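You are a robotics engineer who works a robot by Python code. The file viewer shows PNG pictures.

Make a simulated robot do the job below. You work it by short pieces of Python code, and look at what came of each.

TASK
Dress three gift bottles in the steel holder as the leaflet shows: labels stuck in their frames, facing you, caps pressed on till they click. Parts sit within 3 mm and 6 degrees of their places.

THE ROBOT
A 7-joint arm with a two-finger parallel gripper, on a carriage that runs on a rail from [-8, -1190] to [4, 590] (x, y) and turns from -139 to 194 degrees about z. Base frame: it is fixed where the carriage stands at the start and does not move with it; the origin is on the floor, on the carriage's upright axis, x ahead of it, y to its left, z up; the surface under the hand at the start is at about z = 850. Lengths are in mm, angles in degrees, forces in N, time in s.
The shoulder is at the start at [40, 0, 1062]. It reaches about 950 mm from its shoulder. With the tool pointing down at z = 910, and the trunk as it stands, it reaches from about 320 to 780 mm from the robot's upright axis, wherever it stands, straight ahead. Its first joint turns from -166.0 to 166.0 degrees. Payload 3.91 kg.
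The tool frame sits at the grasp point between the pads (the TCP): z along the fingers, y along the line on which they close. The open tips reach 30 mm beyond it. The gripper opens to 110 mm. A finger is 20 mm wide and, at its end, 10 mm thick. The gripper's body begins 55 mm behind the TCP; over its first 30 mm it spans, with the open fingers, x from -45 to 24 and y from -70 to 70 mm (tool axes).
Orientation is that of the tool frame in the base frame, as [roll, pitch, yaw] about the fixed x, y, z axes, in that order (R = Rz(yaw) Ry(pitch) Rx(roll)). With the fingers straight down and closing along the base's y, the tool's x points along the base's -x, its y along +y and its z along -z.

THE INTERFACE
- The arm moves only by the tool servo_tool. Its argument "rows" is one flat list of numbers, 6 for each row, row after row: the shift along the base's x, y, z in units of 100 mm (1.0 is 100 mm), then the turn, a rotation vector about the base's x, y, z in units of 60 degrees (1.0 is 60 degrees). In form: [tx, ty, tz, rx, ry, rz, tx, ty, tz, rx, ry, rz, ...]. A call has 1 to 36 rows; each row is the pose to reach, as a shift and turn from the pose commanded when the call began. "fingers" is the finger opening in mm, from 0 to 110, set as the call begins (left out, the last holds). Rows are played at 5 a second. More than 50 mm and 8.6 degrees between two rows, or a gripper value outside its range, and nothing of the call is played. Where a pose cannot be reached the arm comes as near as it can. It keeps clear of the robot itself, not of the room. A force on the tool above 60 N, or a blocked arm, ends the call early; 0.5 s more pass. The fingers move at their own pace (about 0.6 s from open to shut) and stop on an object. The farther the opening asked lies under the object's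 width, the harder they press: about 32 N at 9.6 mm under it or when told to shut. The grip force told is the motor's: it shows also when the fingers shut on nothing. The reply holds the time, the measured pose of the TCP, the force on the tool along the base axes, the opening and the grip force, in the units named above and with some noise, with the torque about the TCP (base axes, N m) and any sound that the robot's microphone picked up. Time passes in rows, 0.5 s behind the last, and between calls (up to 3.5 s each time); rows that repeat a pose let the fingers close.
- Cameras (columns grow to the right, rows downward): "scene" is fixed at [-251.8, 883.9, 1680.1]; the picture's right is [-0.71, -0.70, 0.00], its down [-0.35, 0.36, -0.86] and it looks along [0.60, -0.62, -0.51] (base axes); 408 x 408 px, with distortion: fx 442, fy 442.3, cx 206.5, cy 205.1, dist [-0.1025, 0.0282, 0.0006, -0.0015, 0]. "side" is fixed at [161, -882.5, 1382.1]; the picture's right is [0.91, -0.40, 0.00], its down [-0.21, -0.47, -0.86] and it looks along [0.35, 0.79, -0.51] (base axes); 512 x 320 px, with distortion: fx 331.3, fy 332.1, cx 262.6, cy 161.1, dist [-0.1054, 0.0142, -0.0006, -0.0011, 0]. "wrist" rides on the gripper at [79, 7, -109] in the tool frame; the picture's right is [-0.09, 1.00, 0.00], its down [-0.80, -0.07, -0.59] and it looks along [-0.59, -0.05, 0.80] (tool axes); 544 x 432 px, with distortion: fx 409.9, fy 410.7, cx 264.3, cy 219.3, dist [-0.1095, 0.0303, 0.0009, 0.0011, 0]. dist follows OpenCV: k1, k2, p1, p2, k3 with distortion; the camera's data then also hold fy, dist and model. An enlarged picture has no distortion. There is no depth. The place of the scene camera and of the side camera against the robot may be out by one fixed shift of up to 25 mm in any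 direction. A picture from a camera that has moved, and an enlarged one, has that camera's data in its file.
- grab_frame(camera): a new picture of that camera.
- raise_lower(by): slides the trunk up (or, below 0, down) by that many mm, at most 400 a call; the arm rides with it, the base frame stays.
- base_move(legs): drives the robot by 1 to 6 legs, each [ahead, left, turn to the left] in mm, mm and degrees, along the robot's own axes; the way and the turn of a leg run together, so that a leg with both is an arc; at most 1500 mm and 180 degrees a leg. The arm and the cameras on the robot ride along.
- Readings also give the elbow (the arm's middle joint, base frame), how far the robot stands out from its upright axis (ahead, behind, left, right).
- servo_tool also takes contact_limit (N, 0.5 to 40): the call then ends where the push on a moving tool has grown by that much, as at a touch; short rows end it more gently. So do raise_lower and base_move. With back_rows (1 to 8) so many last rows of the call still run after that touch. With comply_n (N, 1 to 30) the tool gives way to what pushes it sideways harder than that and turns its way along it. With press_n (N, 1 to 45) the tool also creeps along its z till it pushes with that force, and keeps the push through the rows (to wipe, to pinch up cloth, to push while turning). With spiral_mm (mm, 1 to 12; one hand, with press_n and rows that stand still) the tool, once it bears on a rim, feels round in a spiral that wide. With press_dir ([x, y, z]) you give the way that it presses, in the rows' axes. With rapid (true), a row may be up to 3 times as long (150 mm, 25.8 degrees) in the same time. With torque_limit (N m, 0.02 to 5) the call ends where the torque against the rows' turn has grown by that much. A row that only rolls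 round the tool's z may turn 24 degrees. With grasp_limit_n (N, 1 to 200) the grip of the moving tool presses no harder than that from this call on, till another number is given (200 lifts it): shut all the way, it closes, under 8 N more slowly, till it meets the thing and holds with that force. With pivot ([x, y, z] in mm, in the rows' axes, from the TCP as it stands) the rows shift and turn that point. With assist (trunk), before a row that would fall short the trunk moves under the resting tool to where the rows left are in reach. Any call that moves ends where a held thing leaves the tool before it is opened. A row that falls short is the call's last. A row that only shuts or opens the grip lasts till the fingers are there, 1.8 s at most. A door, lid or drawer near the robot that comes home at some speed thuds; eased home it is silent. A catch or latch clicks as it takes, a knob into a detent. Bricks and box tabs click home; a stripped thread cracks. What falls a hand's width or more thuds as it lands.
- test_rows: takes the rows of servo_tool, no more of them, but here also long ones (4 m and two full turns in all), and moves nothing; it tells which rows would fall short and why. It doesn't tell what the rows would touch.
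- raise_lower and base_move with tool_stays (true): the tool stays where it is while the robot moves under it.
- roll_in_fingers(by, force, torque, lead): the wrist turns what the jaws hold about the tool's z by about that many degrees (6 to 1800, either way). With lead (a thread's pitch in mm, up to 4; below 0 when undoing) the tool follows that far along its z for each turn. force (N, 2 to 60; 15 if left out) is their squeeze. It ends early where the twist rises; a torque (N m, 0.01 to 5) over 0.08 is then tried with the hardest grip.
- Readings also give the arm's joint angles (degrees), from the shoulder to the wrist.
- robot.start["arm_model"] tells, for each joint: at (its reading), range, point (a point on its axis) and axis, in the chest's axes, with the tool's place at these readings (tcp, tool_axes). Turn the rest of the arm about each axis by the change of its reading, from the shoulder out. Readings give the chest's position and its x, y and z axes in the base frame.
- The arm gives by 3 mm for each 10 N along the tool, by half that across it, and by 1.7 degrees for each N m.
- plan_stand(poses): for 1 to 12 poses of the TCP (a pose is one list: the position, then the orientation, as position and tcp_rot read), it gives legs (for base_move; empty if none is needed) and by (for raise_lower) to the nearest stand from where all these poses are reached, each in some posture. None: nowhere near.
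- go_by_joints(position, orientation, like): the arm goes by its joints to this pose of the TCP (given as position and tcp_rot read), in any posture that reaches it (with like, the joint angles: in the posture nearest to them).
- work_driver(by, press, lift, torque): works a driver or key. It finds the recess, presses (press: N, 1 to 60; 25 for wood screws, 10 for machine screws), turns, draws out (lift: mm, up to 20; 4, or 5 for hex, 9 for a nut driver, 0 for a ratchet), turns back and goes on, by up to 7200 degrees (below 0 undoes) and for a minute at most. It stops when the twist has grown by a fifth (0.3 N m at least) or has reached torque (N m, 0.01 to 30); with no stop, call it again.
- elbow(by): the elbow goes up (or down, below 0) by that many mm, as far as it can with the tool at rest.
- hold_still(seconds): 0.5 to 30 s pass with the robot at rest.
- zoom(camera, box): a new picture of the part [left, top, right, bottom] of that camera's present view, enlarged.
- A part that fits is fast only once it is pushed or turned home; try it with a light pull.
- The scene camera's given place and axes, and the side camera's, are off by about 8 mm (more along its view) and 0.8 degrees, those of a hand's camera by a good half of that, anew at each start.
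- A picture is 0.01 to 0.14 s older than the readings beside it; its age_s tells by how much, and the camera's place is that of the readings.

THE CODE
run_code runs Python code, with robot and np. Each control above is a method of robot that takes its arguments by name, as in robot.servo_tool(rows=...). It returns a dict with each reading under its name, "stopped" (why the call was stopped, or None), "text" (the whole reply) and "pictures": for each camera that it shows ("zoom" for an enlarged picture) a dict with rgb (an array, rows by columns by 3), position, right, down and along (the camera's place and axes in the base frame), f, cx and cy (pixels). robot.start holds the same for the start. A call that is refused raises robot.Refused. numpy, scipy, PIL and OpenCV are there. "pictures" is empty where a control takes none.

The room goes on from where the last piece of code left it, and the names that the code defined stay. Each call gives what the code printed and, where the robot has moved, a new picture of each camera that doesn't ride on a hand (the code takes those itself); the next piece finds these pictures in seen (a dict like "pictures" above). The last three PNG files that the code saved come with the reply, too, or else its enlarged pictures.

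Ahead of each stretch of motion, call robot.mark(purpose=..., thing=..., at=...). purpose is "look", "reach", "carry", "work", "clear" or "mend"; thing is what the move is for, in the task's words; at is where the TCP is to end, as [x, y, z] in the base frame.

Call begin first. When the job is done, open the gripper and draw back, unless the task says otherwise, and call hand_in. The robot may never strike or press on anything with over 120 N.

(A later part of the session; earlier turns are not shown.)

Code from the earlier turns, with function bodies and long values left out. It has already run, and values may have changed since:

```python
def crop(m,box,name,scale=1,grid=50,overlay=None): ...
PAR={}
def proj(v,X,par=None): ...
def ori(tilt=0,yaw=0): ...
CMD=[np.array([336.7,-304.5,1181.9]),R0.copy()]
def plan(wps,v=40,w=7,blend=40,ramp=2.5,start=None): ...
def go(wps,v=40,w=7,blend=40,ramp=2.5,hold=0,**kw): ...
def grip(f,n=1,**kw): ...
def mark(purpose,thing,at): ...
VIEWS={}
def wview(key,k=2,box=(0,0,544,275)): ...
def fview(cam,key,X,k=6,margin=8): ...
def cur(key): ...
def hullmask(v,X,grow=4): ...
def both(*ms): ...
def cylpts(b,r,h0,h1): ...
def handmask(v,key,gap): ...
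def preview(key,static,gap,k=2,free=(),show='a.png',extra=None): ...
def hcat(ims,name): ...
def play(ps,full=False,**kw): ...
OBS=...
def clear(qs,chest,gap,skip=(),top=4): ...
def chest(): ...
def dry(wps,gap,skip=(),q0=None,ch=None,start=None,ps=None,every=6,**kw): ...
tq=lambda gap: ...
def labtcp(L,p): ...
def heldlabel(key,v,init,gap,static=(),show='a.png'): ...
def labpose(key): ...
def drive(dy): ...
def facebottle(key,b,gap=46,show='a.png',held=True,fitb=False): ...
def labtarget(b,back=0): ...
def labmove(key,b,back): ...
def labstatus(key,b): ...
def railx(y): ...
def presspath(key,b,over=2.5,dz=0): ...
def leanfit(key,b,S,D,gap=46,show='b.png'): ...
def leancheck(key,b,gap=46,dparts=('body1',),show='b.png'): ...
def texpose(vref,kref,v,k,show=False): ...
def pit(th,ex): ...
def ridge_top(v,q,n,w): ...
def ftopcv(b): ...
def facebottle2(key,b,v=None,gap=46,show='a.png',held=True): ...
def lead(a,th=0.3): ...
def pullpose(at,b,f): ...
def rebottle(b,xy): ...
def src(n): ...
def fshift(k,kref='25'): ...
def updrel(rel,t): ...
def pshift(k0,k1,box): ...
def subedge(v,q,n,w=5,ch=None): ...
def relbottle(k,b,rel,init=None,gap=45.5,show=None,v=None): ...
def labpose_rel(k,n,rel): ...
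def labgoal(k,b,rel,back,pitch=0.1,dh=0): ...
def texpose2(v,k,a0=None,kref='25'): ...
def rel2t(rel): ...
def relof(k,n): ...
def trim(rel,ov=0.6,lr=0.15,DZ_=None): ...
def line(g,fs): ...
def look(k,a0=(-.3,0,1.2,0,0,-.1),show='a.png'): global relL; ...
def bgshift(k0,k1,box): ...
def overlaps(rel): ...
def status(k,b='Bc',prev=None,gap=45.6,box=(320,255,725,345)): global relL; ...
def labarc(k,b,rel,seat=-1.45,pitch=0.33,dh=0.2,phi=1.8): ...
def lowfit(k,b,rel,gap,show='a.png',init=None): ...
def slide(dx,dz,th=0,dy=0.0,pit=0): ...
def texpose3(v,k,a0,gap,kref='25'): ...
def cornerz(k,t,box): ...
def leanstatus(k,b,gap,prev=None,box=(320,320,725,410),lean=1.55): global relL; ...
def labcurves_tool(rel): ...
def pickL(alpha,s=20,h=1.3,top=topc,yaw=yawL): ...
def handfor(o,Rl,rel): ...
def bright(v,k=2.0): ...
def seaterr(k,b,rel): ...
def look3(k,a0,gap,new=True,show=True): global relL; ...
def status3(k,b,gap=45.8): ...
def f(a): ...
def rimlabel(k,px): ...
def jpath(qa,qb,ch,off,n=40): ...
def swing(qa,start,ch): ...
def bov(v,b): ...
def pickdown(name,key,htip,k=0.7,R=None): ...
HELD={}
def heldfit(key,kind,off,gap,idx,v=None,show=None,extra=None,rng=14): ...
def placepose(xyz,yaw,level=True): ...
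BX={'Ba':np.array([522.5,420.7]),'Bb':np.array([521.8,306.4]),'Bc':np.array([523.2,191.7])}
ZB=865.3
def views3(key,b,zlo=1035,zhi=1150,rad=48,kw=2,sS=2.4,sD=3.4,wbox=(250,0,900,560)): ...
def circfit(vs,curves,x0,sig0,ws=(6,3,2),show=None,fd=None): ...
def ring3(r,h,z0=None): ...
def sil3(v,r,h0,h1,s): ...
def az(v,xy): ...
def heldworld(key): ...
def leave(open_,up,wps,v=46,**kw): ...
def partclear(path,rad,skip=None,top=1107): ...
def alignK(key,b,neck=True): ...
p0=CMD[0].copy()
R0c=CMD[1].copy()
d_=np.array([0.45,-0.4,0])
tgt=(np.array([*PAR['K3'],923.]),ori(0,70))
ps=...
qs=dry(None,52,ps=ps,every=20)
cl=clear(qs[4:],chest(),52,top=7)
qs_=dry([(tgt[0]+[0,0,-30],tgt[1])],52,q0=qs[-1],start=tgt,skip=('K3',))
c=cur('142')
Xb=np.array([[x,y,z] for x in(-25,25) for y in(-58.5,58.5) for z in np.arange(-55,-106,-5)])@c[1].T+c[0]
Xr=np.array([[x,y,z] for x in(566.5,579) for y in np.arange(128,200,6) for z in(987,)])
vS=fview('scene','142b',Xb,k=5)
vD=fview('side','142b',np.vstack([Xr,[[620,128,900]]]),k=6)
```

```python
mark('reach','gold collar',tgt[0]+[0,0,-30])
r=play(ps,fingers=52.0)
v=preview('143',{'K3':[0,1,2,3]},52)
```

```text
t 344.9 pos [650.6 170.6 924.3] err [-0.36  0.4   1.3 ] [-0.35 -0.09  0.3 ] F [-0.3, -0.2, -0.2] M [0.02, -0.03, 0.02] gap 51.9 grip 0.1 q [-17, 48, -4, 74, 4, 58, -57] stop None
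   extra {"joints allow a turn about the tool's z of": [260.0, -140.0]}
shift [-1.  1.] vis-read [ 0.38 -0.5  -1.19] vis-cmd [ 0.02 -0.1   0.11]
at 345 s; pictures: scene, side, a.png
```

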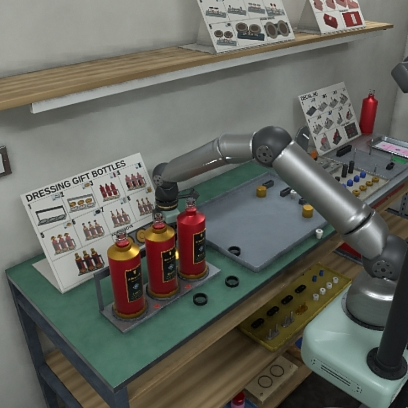

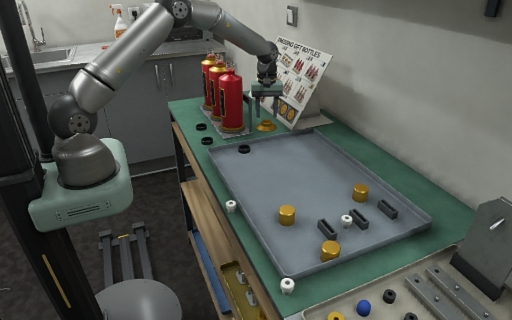

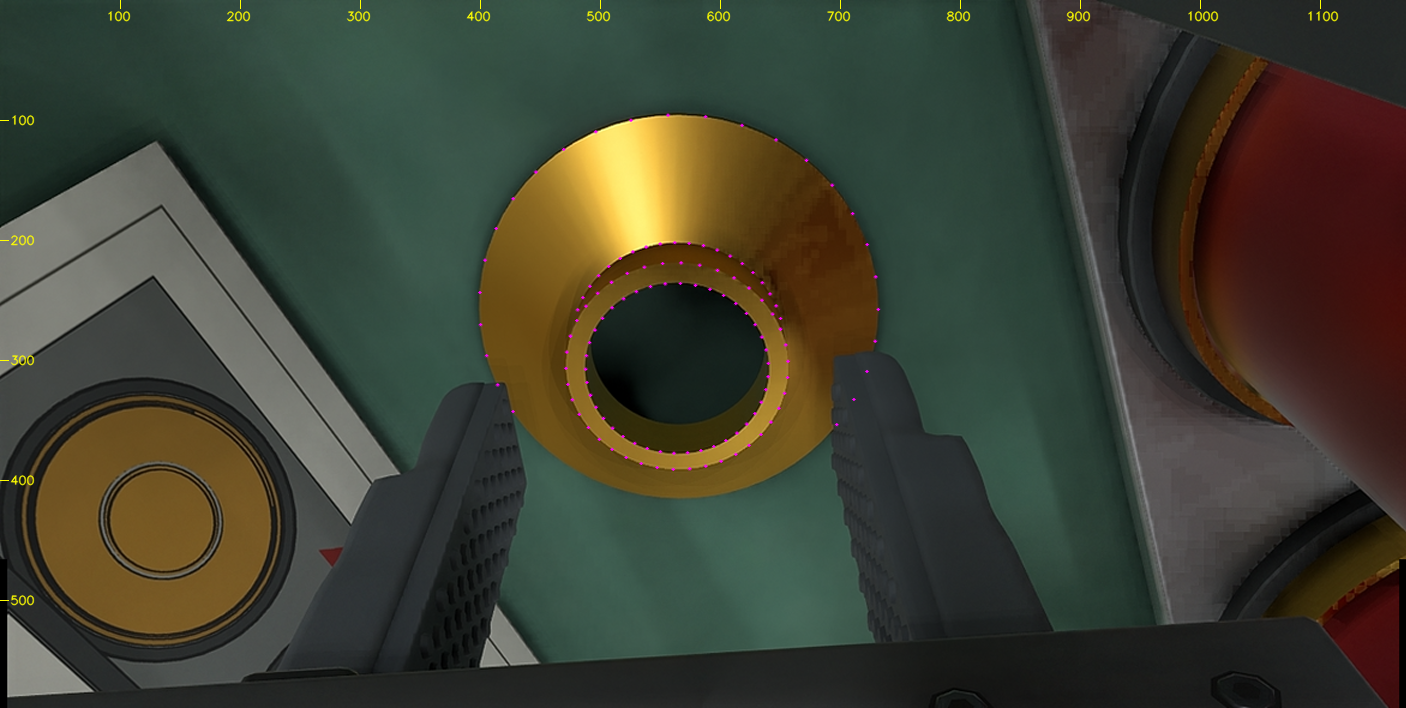

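```python
g=pickdown('K3','143',13.0)
r=go([g],v=14,ramp=1.5)
r=grip(37,2,grasp_limit_n=6)
n=heldfit('144','K',[0,0,43],41,[0,1,2,3])
assert 39.3<r['finger_gap']<41.6 and abs(HELD['o'][0])<3 and np.abs(HELD['ax'][:2]).max()<0.03
OBS.pop('K3',None)
g=placepose([*BX['Bc'],ZB+241+3],15); p0=CMD[0].copy()
wps=[(p0+[0,0,60],CMD[1],30),(np.array([638,172,1060.]),ori(0,68),40),(np.array([600,178,1178.]),ori(0,38),40),(g[0]+[0,0,26],g[1],18),g]
ps=plan(wps,v=42,ramp=3); qs=dry(None,41,ps=ps,every=20); print(clear(qs[3:-2],chest(),41,top=6))
path=np.array([p+R@HELD['o'] for p,R in ps]); print(np.round(path).tolist()); print(partclear(path[:-2],40))
assert min(partclear(path[:-2],40).values())>10
mark('carry','gold collar',g[0]+[0,0,-58])
r=play(ps)
hw,xw,dfix=alignK('145','Bc')
```

```text
t 346.1 pos [651.9 169.9 893.8] err [ 0.96 -0.38  0.45] [-0.35 -0.09  0.3 ] F [-0.1, -1.3, -0.3] M [-0.02, -0.03, 0.0] gap 51.9 grip 0.0 q [-18, 51, -5, 74, 5, 55, -58] stop None
   extra {"joints allow a turn about the tool's z of": [260.0, -150.0]}
t 347.7 pos [652.  169.9 893.8] err [ 1.06 -0.38  0.45] [-0.28  0.1   0.1 ] F [0.3, 0.0, -0.3] M [0.03, -0.01, 0.0] gap 39.9 grip 6.7 q [-18, 51, -5, 74, 5, 55, -58] stop None
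   extra {'mean force': [0.03, 0.07, -0.09], "joints allow a turn about the tool's z of": [260.0, -150.0]}
Kh144 in tool [-0.06 -0.02 43.25] tilt in tool (deg) [ 0.56 -0.07] world [651.49 170.07 850.24   0.25  -0.06]
rows 16 maxerr 0.0 max dq [3. 3. 1. 5. 1. 4. 8.] margin 29.9
    [-18  50  -5  74   5  56 -58] [ 340   99 1276]
    [-34  20 -16  84   6  77   2] [ 183   84 1404]
  clear [('rail', (14, 0, 'hand')), ('bench', (16, 0, 'hand')), ('Bc', (19, 15, 'hand')), ('shelf', (24, 7, 'fore'))]
[('shelf', (24, 4, 'fore')), ('Bc', (25, 0, 'hand')), ('rail', (35, 0, 'hand')), ('postR', (51, 0, 'hand')), ('Bb', (82, 10, 'hand')), ('leaflet', (95, 0, 'hand'))]
[[651.0, 170.0, 857.0], [651.0, 170.0, 876.0], [650.0, 170.0, 909.0], [646.0, 171.0, 948.0], [642.0, 172.0, 987.0], [635.0, 173.0, 1023.0], [628.0, 174.0, 1048.0], [620.0, 175.0, 1074.0], [611.0, 176.0, 1100.0], [602.0, 178.0, 1122.0], [585.0, 181.0, 1134.0], [564.0, 184.0, 1135.0], [542.0, 188.0, 1135.0], [528.0, 191.0, 1134.0], [523.0, 192.0, 1116.0], [523.0, 192.0, 1109.0]]
{'Ba': 163.0, 'Bb': 60.9, 'Bc': 18.6}
t 351.4 pos [ 524.9  193.5 1152.8] err [1.36 1.64 0.25] [ 0.18 -0.01  0.4 ] F [0.4, -0.5, 0.2] M [0.02, 0.04, 0.03] gap 39.9 grip 6.5 q [-33, 20, -17, 84, 6, 77, 1] stop None
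   extra {"joints allow a turn about the tool's z of": [210.0, -180.0]}
held by hand pose [ 523.76  192.41 1109.21]
wrist: bottle [523.36 191.07] 0.07 held-bottle [0.4  1.34]
fixed: neck [523.08 191.67] 0.14
fixed: collar [ 523.96  192.65 1110.76] 0.25 held-bottle [0.88 0.98]
at 351 s; pictures: scene, side, b.png, a.png
```

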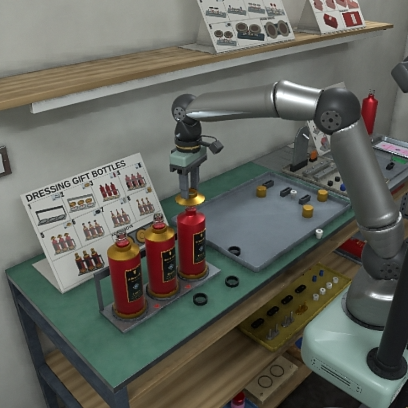

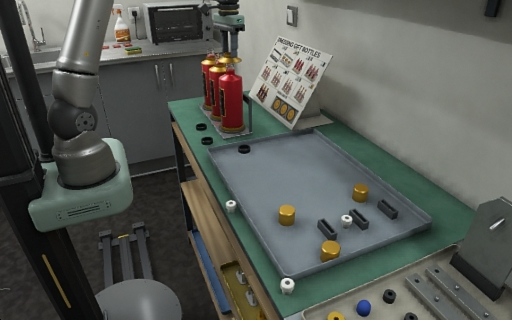

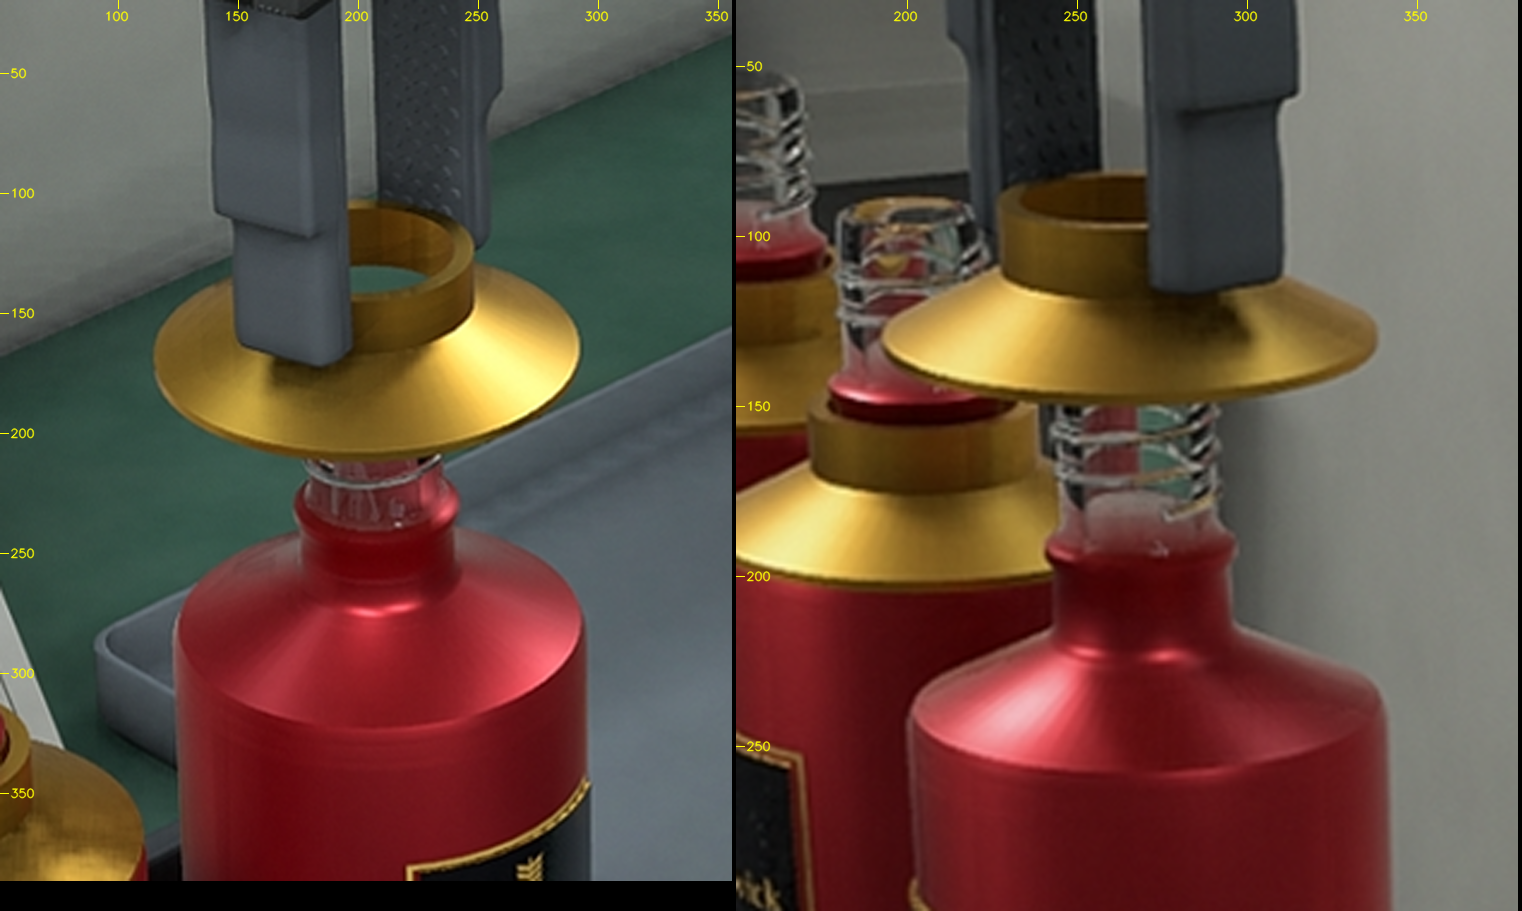

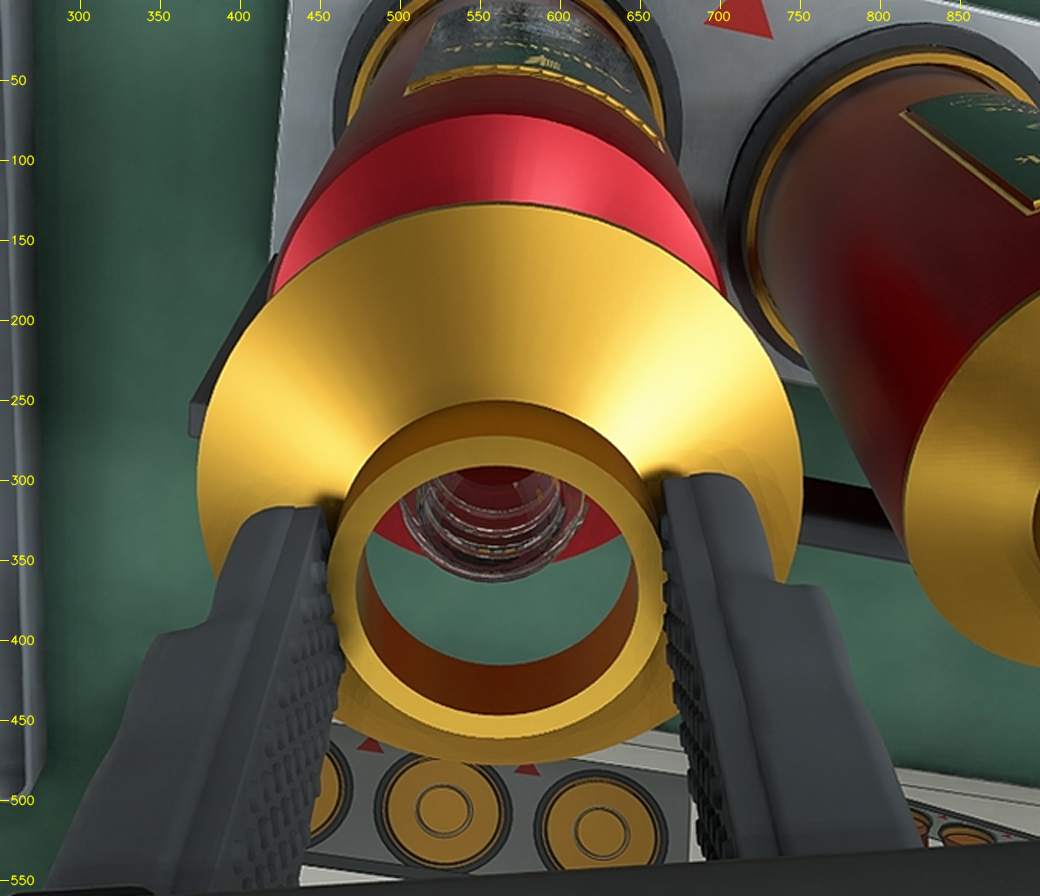

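```python
p0=CMD[0].copy(); R0c=CMD[1].copy(); d_=np.array([-0.75,-1.05,0])
ps=[(p0+d_+[0,0,-z],R0c) for z in (4,12,22,32,42,50,55,57.5,58.3,58.3)]
r=play(ps)
v,vS,vD=views3('146','Bc',zlo=1020,zhi=1120); print(heldworld('146'))
BX['Bc']=np.array([523.2,191.4]); BX['Bb']=np.array([522.0,306.3])
tgt=(np.array([*PAR['R1'],850.4+12.3+16+30]),ori(0,5))
ps=leave(52,70,[(np.array([425,240,1150.]),ori(0,8),45),(np.array([412,255,1020.]),ori(0,5),40),(tgt[0]+[0,0,25],tgt[1],20),tgt],v=42)
qs=dry(None,52,ps=ps,every=20); cl=clear(qs[4:],chest(),52,top=7); print(cl)
```

```text
t 353.4 pos [ 524.6  189.7 1094.7] err [ 1.81 -1.11  0.45] [ 0.18 -0.01  0.5 ] F [-0.2, 0.1, 0.7] M [0.01, -0.01, -0.01] gap 39.9 grip 6.7 q [-33, 22, -16, 91, 7, 68, 0] stop None
   extra {"joints allow a turn about the tool's z of": [210.0, -190.0]}
[ 523.21  190.32 1051.19]
rows 14 maxerr 0.0 max dq [4. 4. 1. 6. 1. 6. 7.] margin 32.1
    [-34  22 -16  91   6  69   1] [ 192   90 1399]
    [-43  28 -11 115   9  37  21] [ 201  142 1377]
  clear [('Bc', (6, 0, 'hand')), ('R1', (18, 13, 'hand')), ('Bb', (22, 13, 'hand')), ('bench', (24, 13, 'hand'))]
[('R1', (18, 9, 'hand')), ('Bb', (22, 9, 'hand')), ('bench', (24, 9, 'hand')), ('Bc', (25, 0, 'hand')), ('holder', (35, 9, 'hand')), ('R2', (65, 9, 'hand')), ('Ba', (95, 8, 'hand'))]
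at 353 s; pictures: scene, side, b.png, a.png
```

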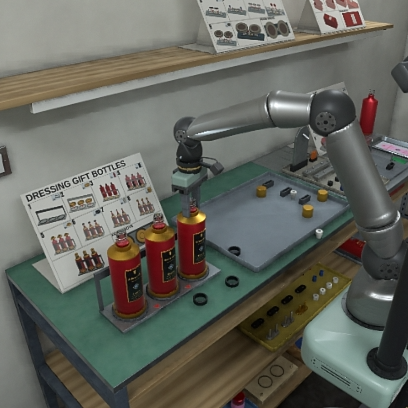

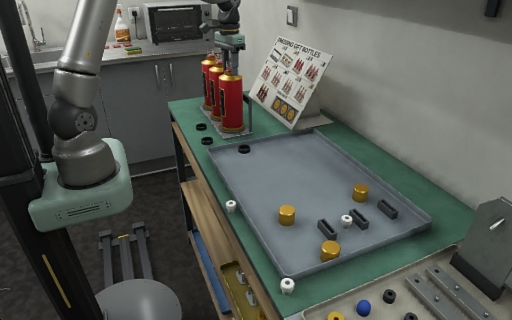

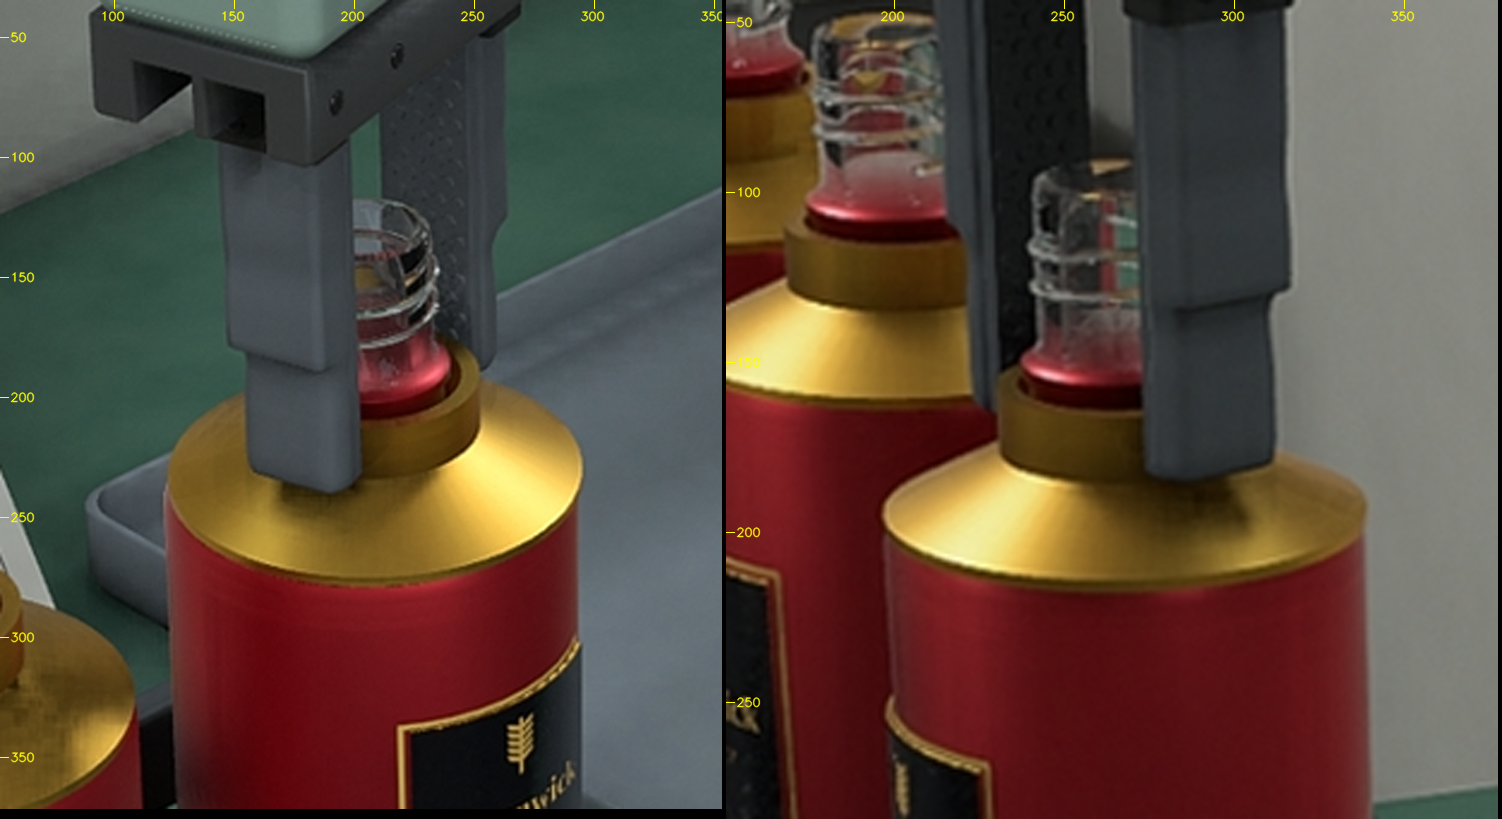

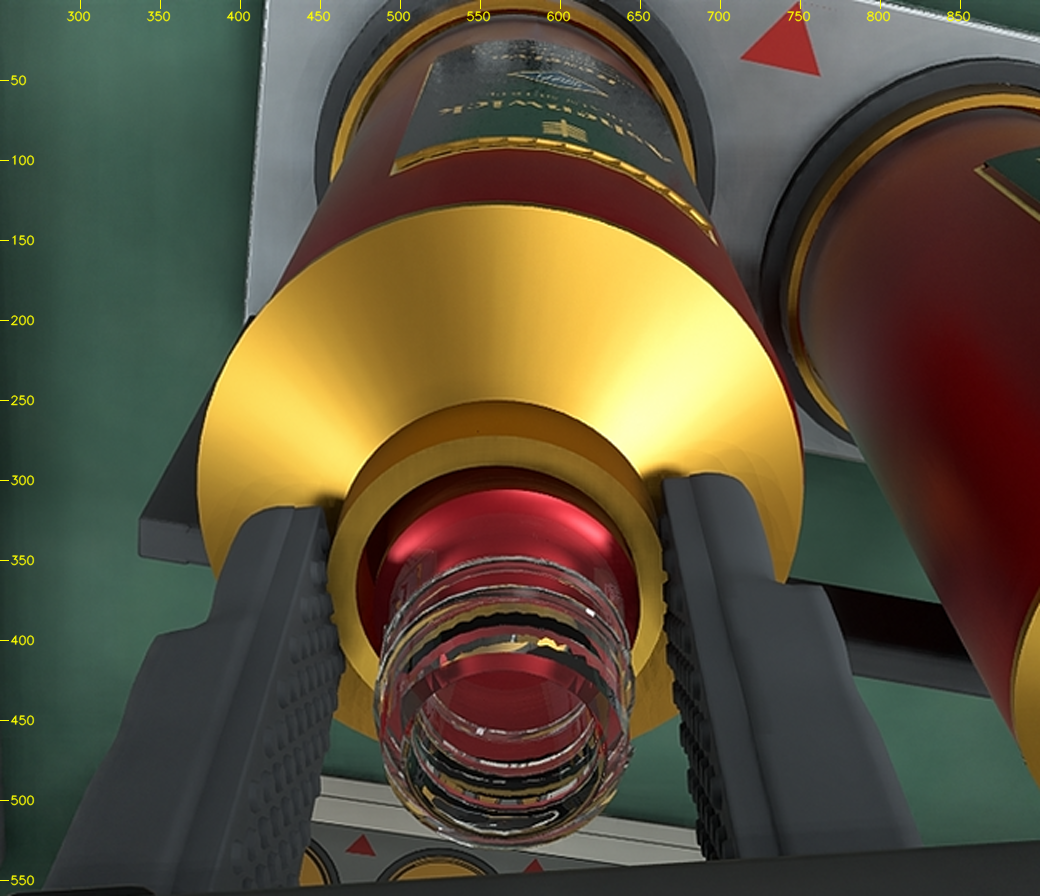

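```python
p0=CMD[0].copy(); R0c=CMD[1].copy()
r=play([(p0+[-0.5,0.8,-0.2],R0c)]*2)
v=wview('147',2); crop(v,[330,100,800,560],'a.png',2,50); print(heldworld('147'))
```

```text
t 353.9 pos [ 522.3  192.5 1093.6] err [ 0.01  0.89 -0.45] [ 0.18 -0.01  0.4 ] F [0.6, -0.3, 1.2] M [-0.04, -0.01, -0.04] gap 39.9 grip 6.2 q [-33, 22, -16, 91, 6, 68, 1] stop None
   extra {"joints allow a turn about the tool's z of": [210.0, -190.0]}
[ 522.14  191.8  1050.54]
at 354 s; pictures: scene, side, a.png
```

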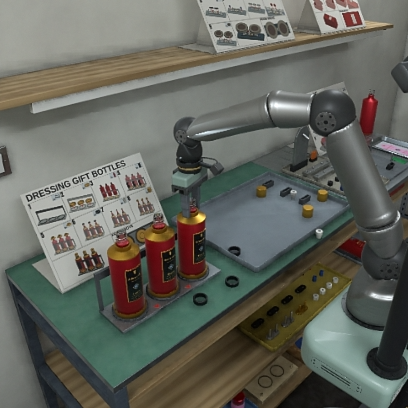

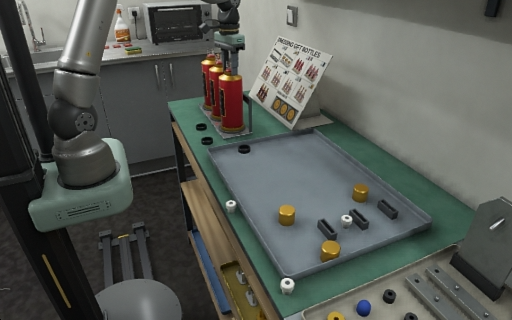

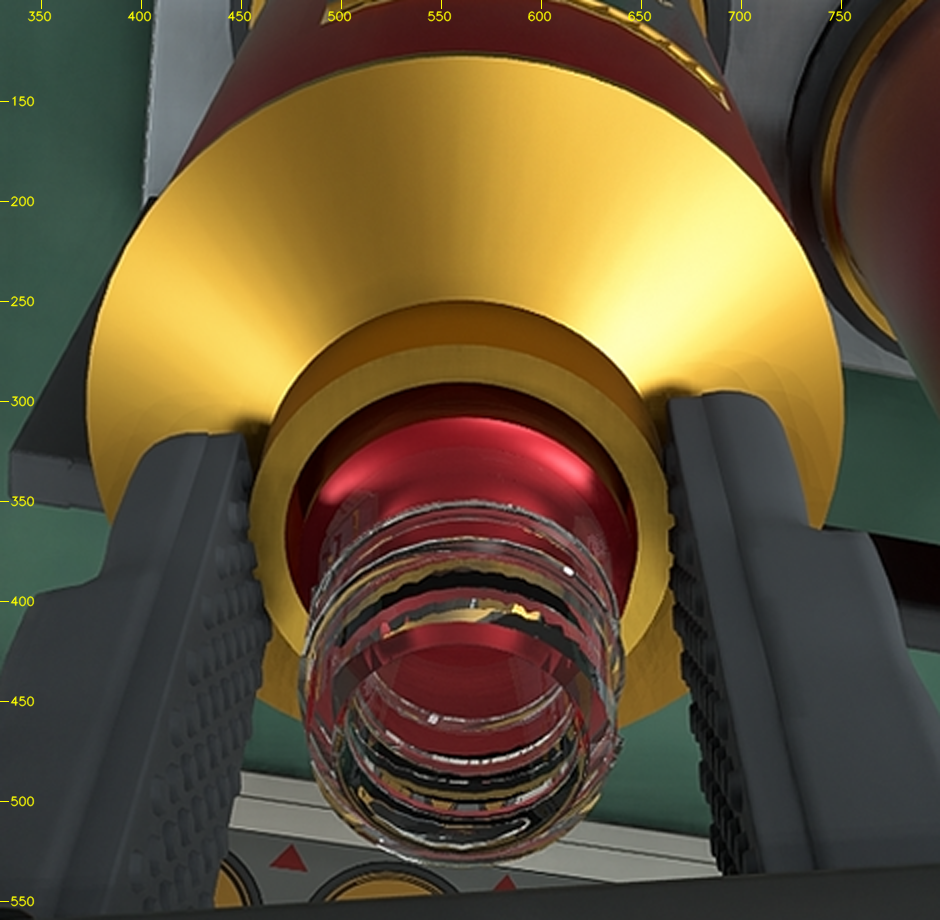

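```python
tgt=(np.array([*PAR['R1'],850.4+12.3+16+30]),ori(0,3))
ps=leave(52,70,[(np.array([425,240,1150.]),ori(0,8),45),(np.array([410,255,1020.]),ori(0,3),40),(tgt[0]+[0,0,25],tgt[1],20),tgt],v=42)
qs=dry(None,52,ps=ps,every=20); cl=clear(qs[4:],chest(),52,top=4); print(cl); assert cl[0][1][0]>=15
mark('reach','black ring',tgt[0]+[0,0,-26])
r=play(ps,fingers=52.0)
v=preview('148',{'R1':[0,1,2]},52)
```

```text
rows 14 maxerr 0.0 max dq [4. 4. 1. 6. 1. 6. 7.] margin 32.1
    [-34  22 -16  91   6  68   1] [ 192   90 1399]
    [-43  28 -11 115   9  37  23] [ 201  142 1377]
  clear [('Bc', (6, 0, 'hand')), ('R1', (18, 13, 'hand')), ('Bb', (21, 12, 'hand')), ('bench', (24, 13, 'hand'))]
[('R1', (18, 9, 'hand')), ('Bb', (21, 8, 'hand')), ('bench', (24, 9, 'hand')), ('Bc', (25, 0, 'hand'))]
t 357.4 pos [423.1 257.3 908.2] err [ 1.46  0.6  -0.5 ] [0.08 0.4  0.3 ] F [-0.5, 0.7, -0.5] M [-0.01, -0.01, -0.02] gap 51.5 grip 0.0 q [-42, 29, -11, 115, 9, 38, 22] stop None
   extra {"joints allow a turn about the tool's z of": [190.0, -260.0]}
shift [ 1. -2.] vis-read [ 0.03 -1.   -0.45] vis-cmd [ 1.49 -0.4  -0.95]
at 357 s; pictures: scene, side, a.png
```

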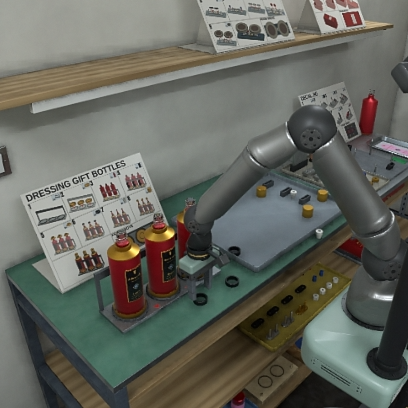

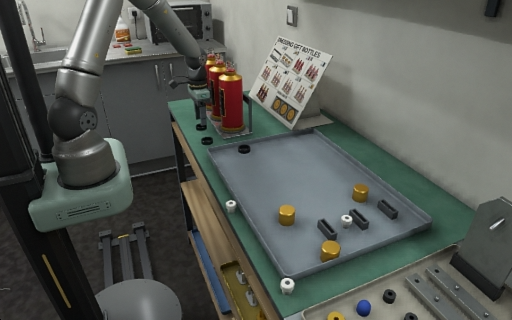

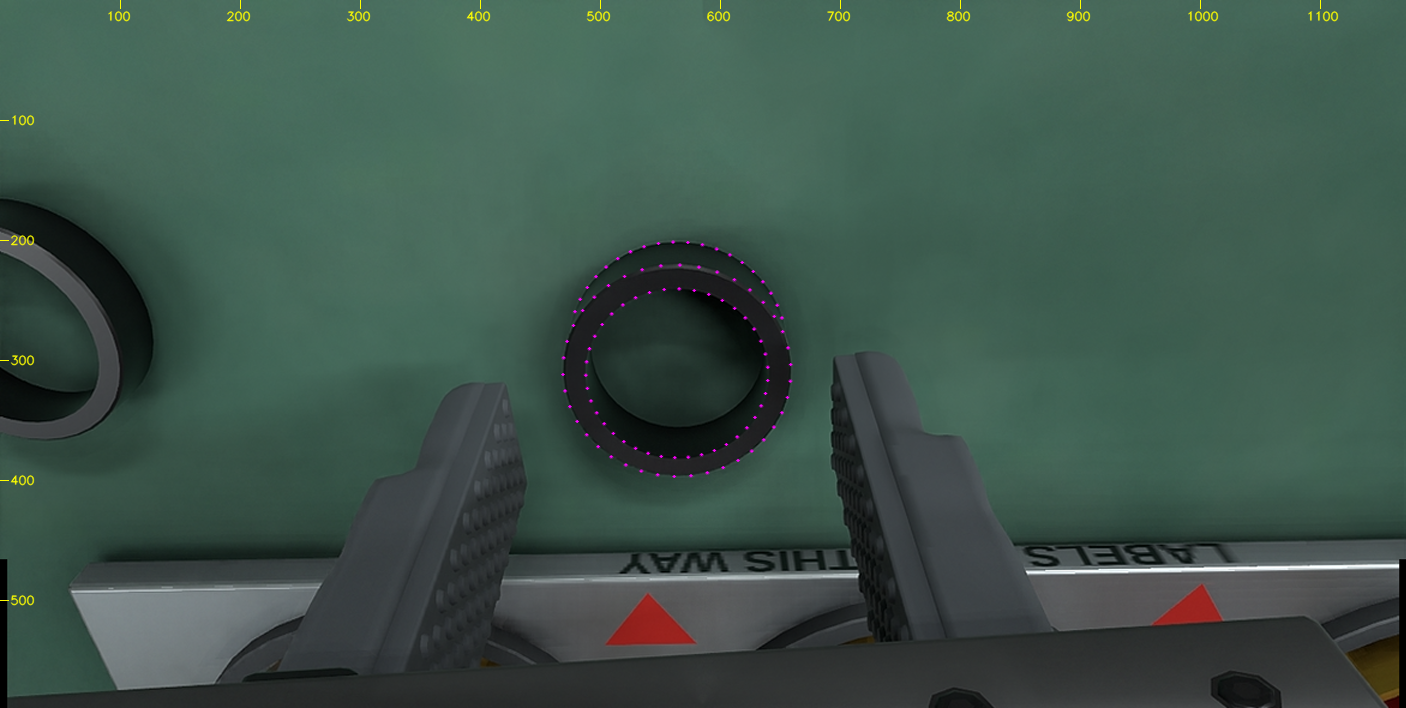

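```python
g=pickdown('R1','148',2.2)
r=go([g],v=14,ramp=1.5)
r=grip(37,2,grasp_limit_n=6)
n=heldfit('149','R',[0,0,32.2],41,[0,1,2],show='a.png')
assert 39.3<r['finger_gap']<41.6 and abs(HELD['o'][0])<3 and np.abs(HELD['ax'][:2]).max()<0.04
OBS.pop('R1',None)
g=placepose([*BX['Ba'],ZB+241+4],22); p0=CMD[0].copy()
wps=[(p0+[0,0,30],CMD[1],20),(np.array([412,290,1060.]),ori(0,8),60),(np.array([455,365,1172.]),ori(0,16),45),(g[0]+[0,0,24],g[1],18),g]
ps=plan(wps,v=44,ramp=3); qs=dry(None,41,ps=ps,every=20); cl=clear(qs[2:-2],chest(),41,top=4); print(cl)
path=np.array([p+R@HELD['o'] for p,R in ps]); print(np.round(path).tolist()); print(partclear(path[:-2],21))
assert min(partclear(path[:-2],21).values())>10 and cl[0][1][0]>=14
mark('carry','black ring',g[0]+[0,0,-37])
r=play(ps)
v,vS,vD=views3('150','Ba')
```

```text
t 358.5 pos [421.1 257.4 883.9] err [0.5  0.42 0.61] [0.18 0.31 0.3 ] F [-0.7, -0.1, -0.1] M [0.0, -0.01, -0.01] gap 51.5 grip 0.2 q [-41, 32, -10, 115, 10, 34, 22] stop None
   extra {"joints allow a turn about the tool's z of": [190.0, -260.0]}
t 360.2 pos [421.1 257.4 883.8] err [0.5  0.42 0.51] [0.18 0.31 0.3 ] F [-0.1, 0.5, 0.2] M [0.02, 0.02, 0.02] gap 40.7 grip 6.7 q [-41, 32, -10, 115, 10, 34, 22] stop None
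   extra {'mean force': [0.04, -0.05, -0.05], "joints allow a turn about the tool's z of": [190.0, -260.0]}
Rh149 in tool [-0.2  -0.01 32.59] tilt in tool (deg) [ 0.46 -0.03] world [420.92 257.03 850.79   0.2   -0.15]
rows 13 maxerr 0.0 max dq [ 1.  7.  1. 13.  1.  7.  3.] margin 23.8
    [-43  30 -11 115   9  35  23] [ 210  149 1369]
    [-44  42  -8  50   6  89  16] [ 244  194 1319]
  clear [('bench', (6, 0, 'hand')), ('Ba', (10, 12, 'hand')), ('Bb', (22, 2, 'hand')), ('Bc', (32, 0, 'hand'))]
[('Bb', (22, 0, 'hand')), ('Ba', (31, 8, 'hand')), ('Bc', (38, 0, 'hand')), ('bench', (61, 0, 'hand'))]
[[421.0, 257.0, 858.0], [421.0, 258.0, 878.0], [419.0, 264.0, 913.0], [417.0, 273.0, 953.0], [415.0, 283.0, 994.0], [419.0, 298.0, 1032.0], [428.0, 318.0, 1068.0], [441.0, 340.0, 1101.0], [459.0, 364.0, 1129.0], [488.0, 392.0, 1137.0], [515.0, 413.0, 1134.0], [523.0, 420.0, 1117.0], [523.0, 420.0, 1110.0]]
{'Ba': 26.8, 'Bb': 31.9, 'Bc': 58.6}
t 363.3 pos [ 525.2  418.9 1142.5] err [ 1.76 -0.84 -0.39] [-0.01  0.36  0.5 ] F [-0.2, -0.2, -0.1] M [0.0, 0.01, 0.02] gap 40.7 grip 6.3 q [-43, 42, -6, 50, 4, 89, 16] stop None
   extra {"joints allow a turn about the tool's z of": [170.0, -200.0]}
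at 363 s; pictures: scene, side, b.png, a.png
```

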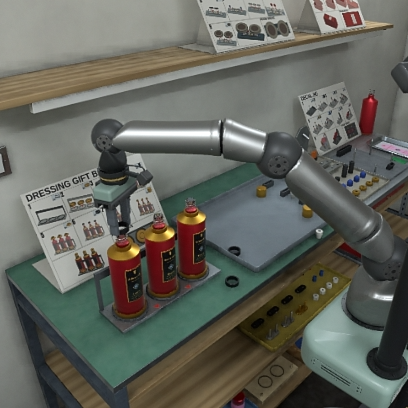

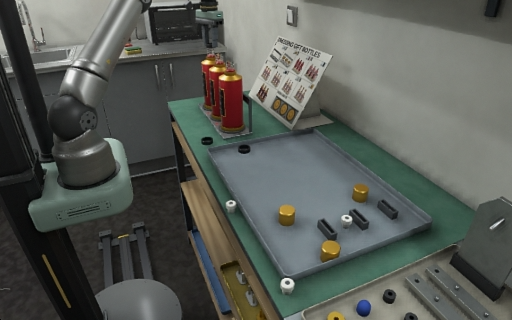

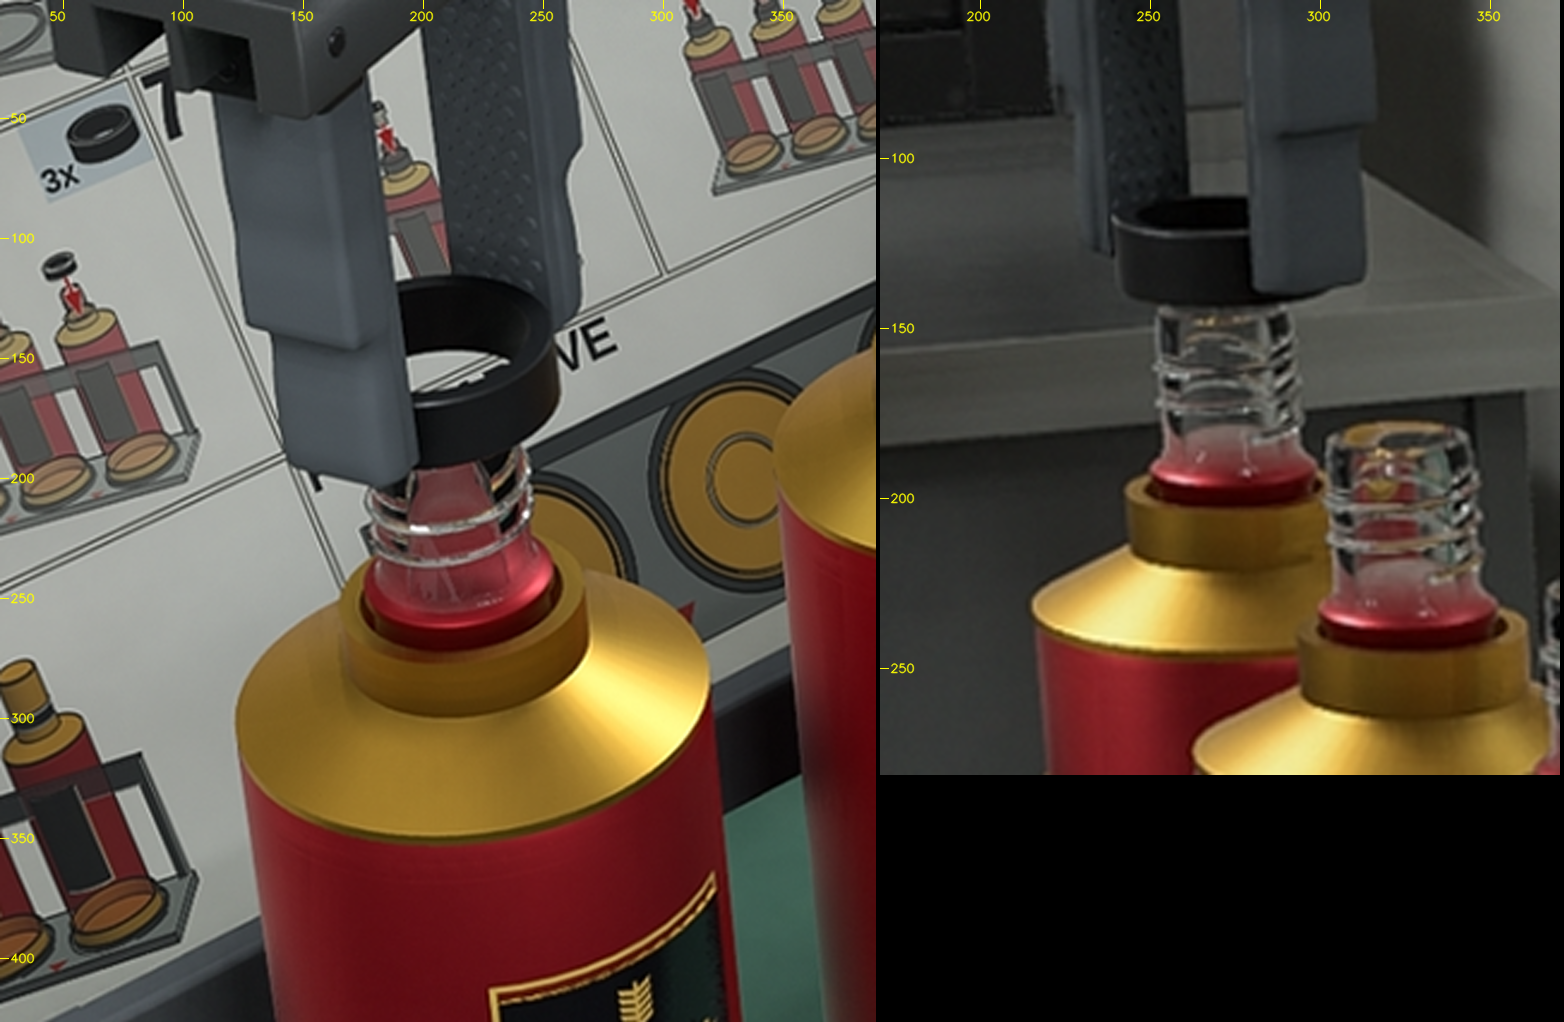

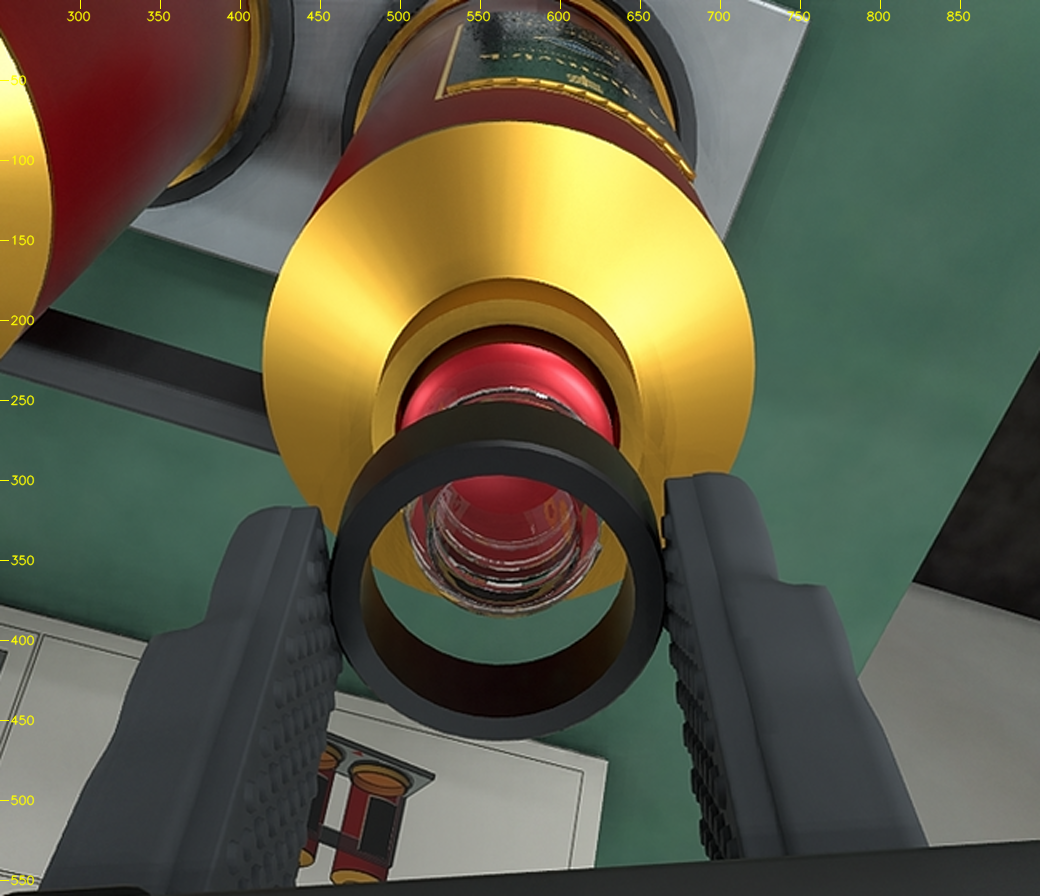

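```python
def neckfit(key,b,gap,hull,show=None,ring=False):
    """collar (and ring) on bottle b and the neck's bead, as the wrist camera sees them"""
    v=VIEWS['W'+key]; hw=heldworld(key); m=both(handmask(v,key,gap),hullmask(v,cylpts(hw,*hull),5)); a0=az(v,BX[b]); A=lambda l,n:a0+np.radians(np.linspace(-l,l,n))
    cv_=[(v,ring3(39.97,185.4+1.3),A(125,70),m),(v,ring3(20.47,185.4+11.3),A(70,30),m)]
    if ring:
        xk,e,o1=circfit(None,cv_,np.r_[BX[b],0],[3,3,0.6],ws=(7,3,2))
        xn,e2,o2=circfit(None,[(v,ring3(16.31,219.9+xk[2]),A(120,50),m),(v,ring3(20.4,207.65+xk[2]),A(70,30),m)],xk[:2],[3,3],ws=(5,3,2))
    else:
        cv_+=[(v,ring3(16.87,185.4+22.25),A(80,30),m)]
        xk,e,o1=circfit(None,cv_,np.r_[BX[b],0],[3,3,0.6],ws=(7,3,2))
        xn,e2,o2=circfit(None,[(v,ring3(15.3,211.5+xk[2]),A(75,30),m)],xk[:2],[3,3],ws=(4,3,2))
    print('held',hw,'collar',xk,round(e,2),'ring' if ring else 'bead',xn,round(e2,2),'held-collar',hw[:2]-xk[:2],'held-'+('ring' if ring else 'bead'),hw[:2]-xn)
    if show: crop(v,[380,40,760,480],show,2,50,o1[id(v)]+[(a,(0,255,255)) for a,_ in o2[id(v)]])
    return hw,xk,xn
def fixedoff(key,b,r,h0,h1,ref=(15.4,210.6,211.6),show=None):
    vS,vD=VIEWS['S'+key],VIEWS['D'+key]; hw=heldworld(key); out=[]
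    cv_=[(vv,sil3(vv,*ref,s),np.linspace(0,1,5),None) for vv in (vS,vD) for s in(-1,1)]
    xb,e,o1=circfit(None,cv_,BX[b],[3,3],ws=(4,3,2))
    cv_=[(vv,sil3(vv,r,hw[2]-ZB+h0,hw[2]-ZB+h1,s),np.linspace(0,1,10),handmask(vv,key,2*r) ) for vv in (vS,vD) for s in(-1,1)]
    xh,e2,o2=circfit(None,cv_,hw[:2],[3,3],ws=(4,3,2)); print('fixed: ref',xb,round(e,2),'held',xh,round(e2,2),'held-ref',xh-xb)
    if show: hcat([crop(vS,[120,90,300,290],None,4,50,o1.get(id(vS),[])+o2.get(id(vS),[])),crop(vD,[205,90,335,230],None,5.7,50,o1.get(id(vD),[])+o2.get(id(vD),[]))],show)
    return xh-xb
hw,xk,xn=neckfit('150','Ba',41,(20.5,0,12.3),show='a.png')
fixedoff('150','Ba',20.4,2,10,show='b.png')
```

```text
held [ 524.06  419.22 1110.09] collar [523.02 419.65  -0.42] 0.15 bead [522.79 419.54] 0.33 held-collar [ 1.05 -0.43] held-bead [ 1.27 -0.32]
fixed: ref [525.36 419.16] 0.27 held [524.41 419.75] 0.11 held-ref [-0.95  0.59]
at 363 s; pictures: a.png, b.png
```

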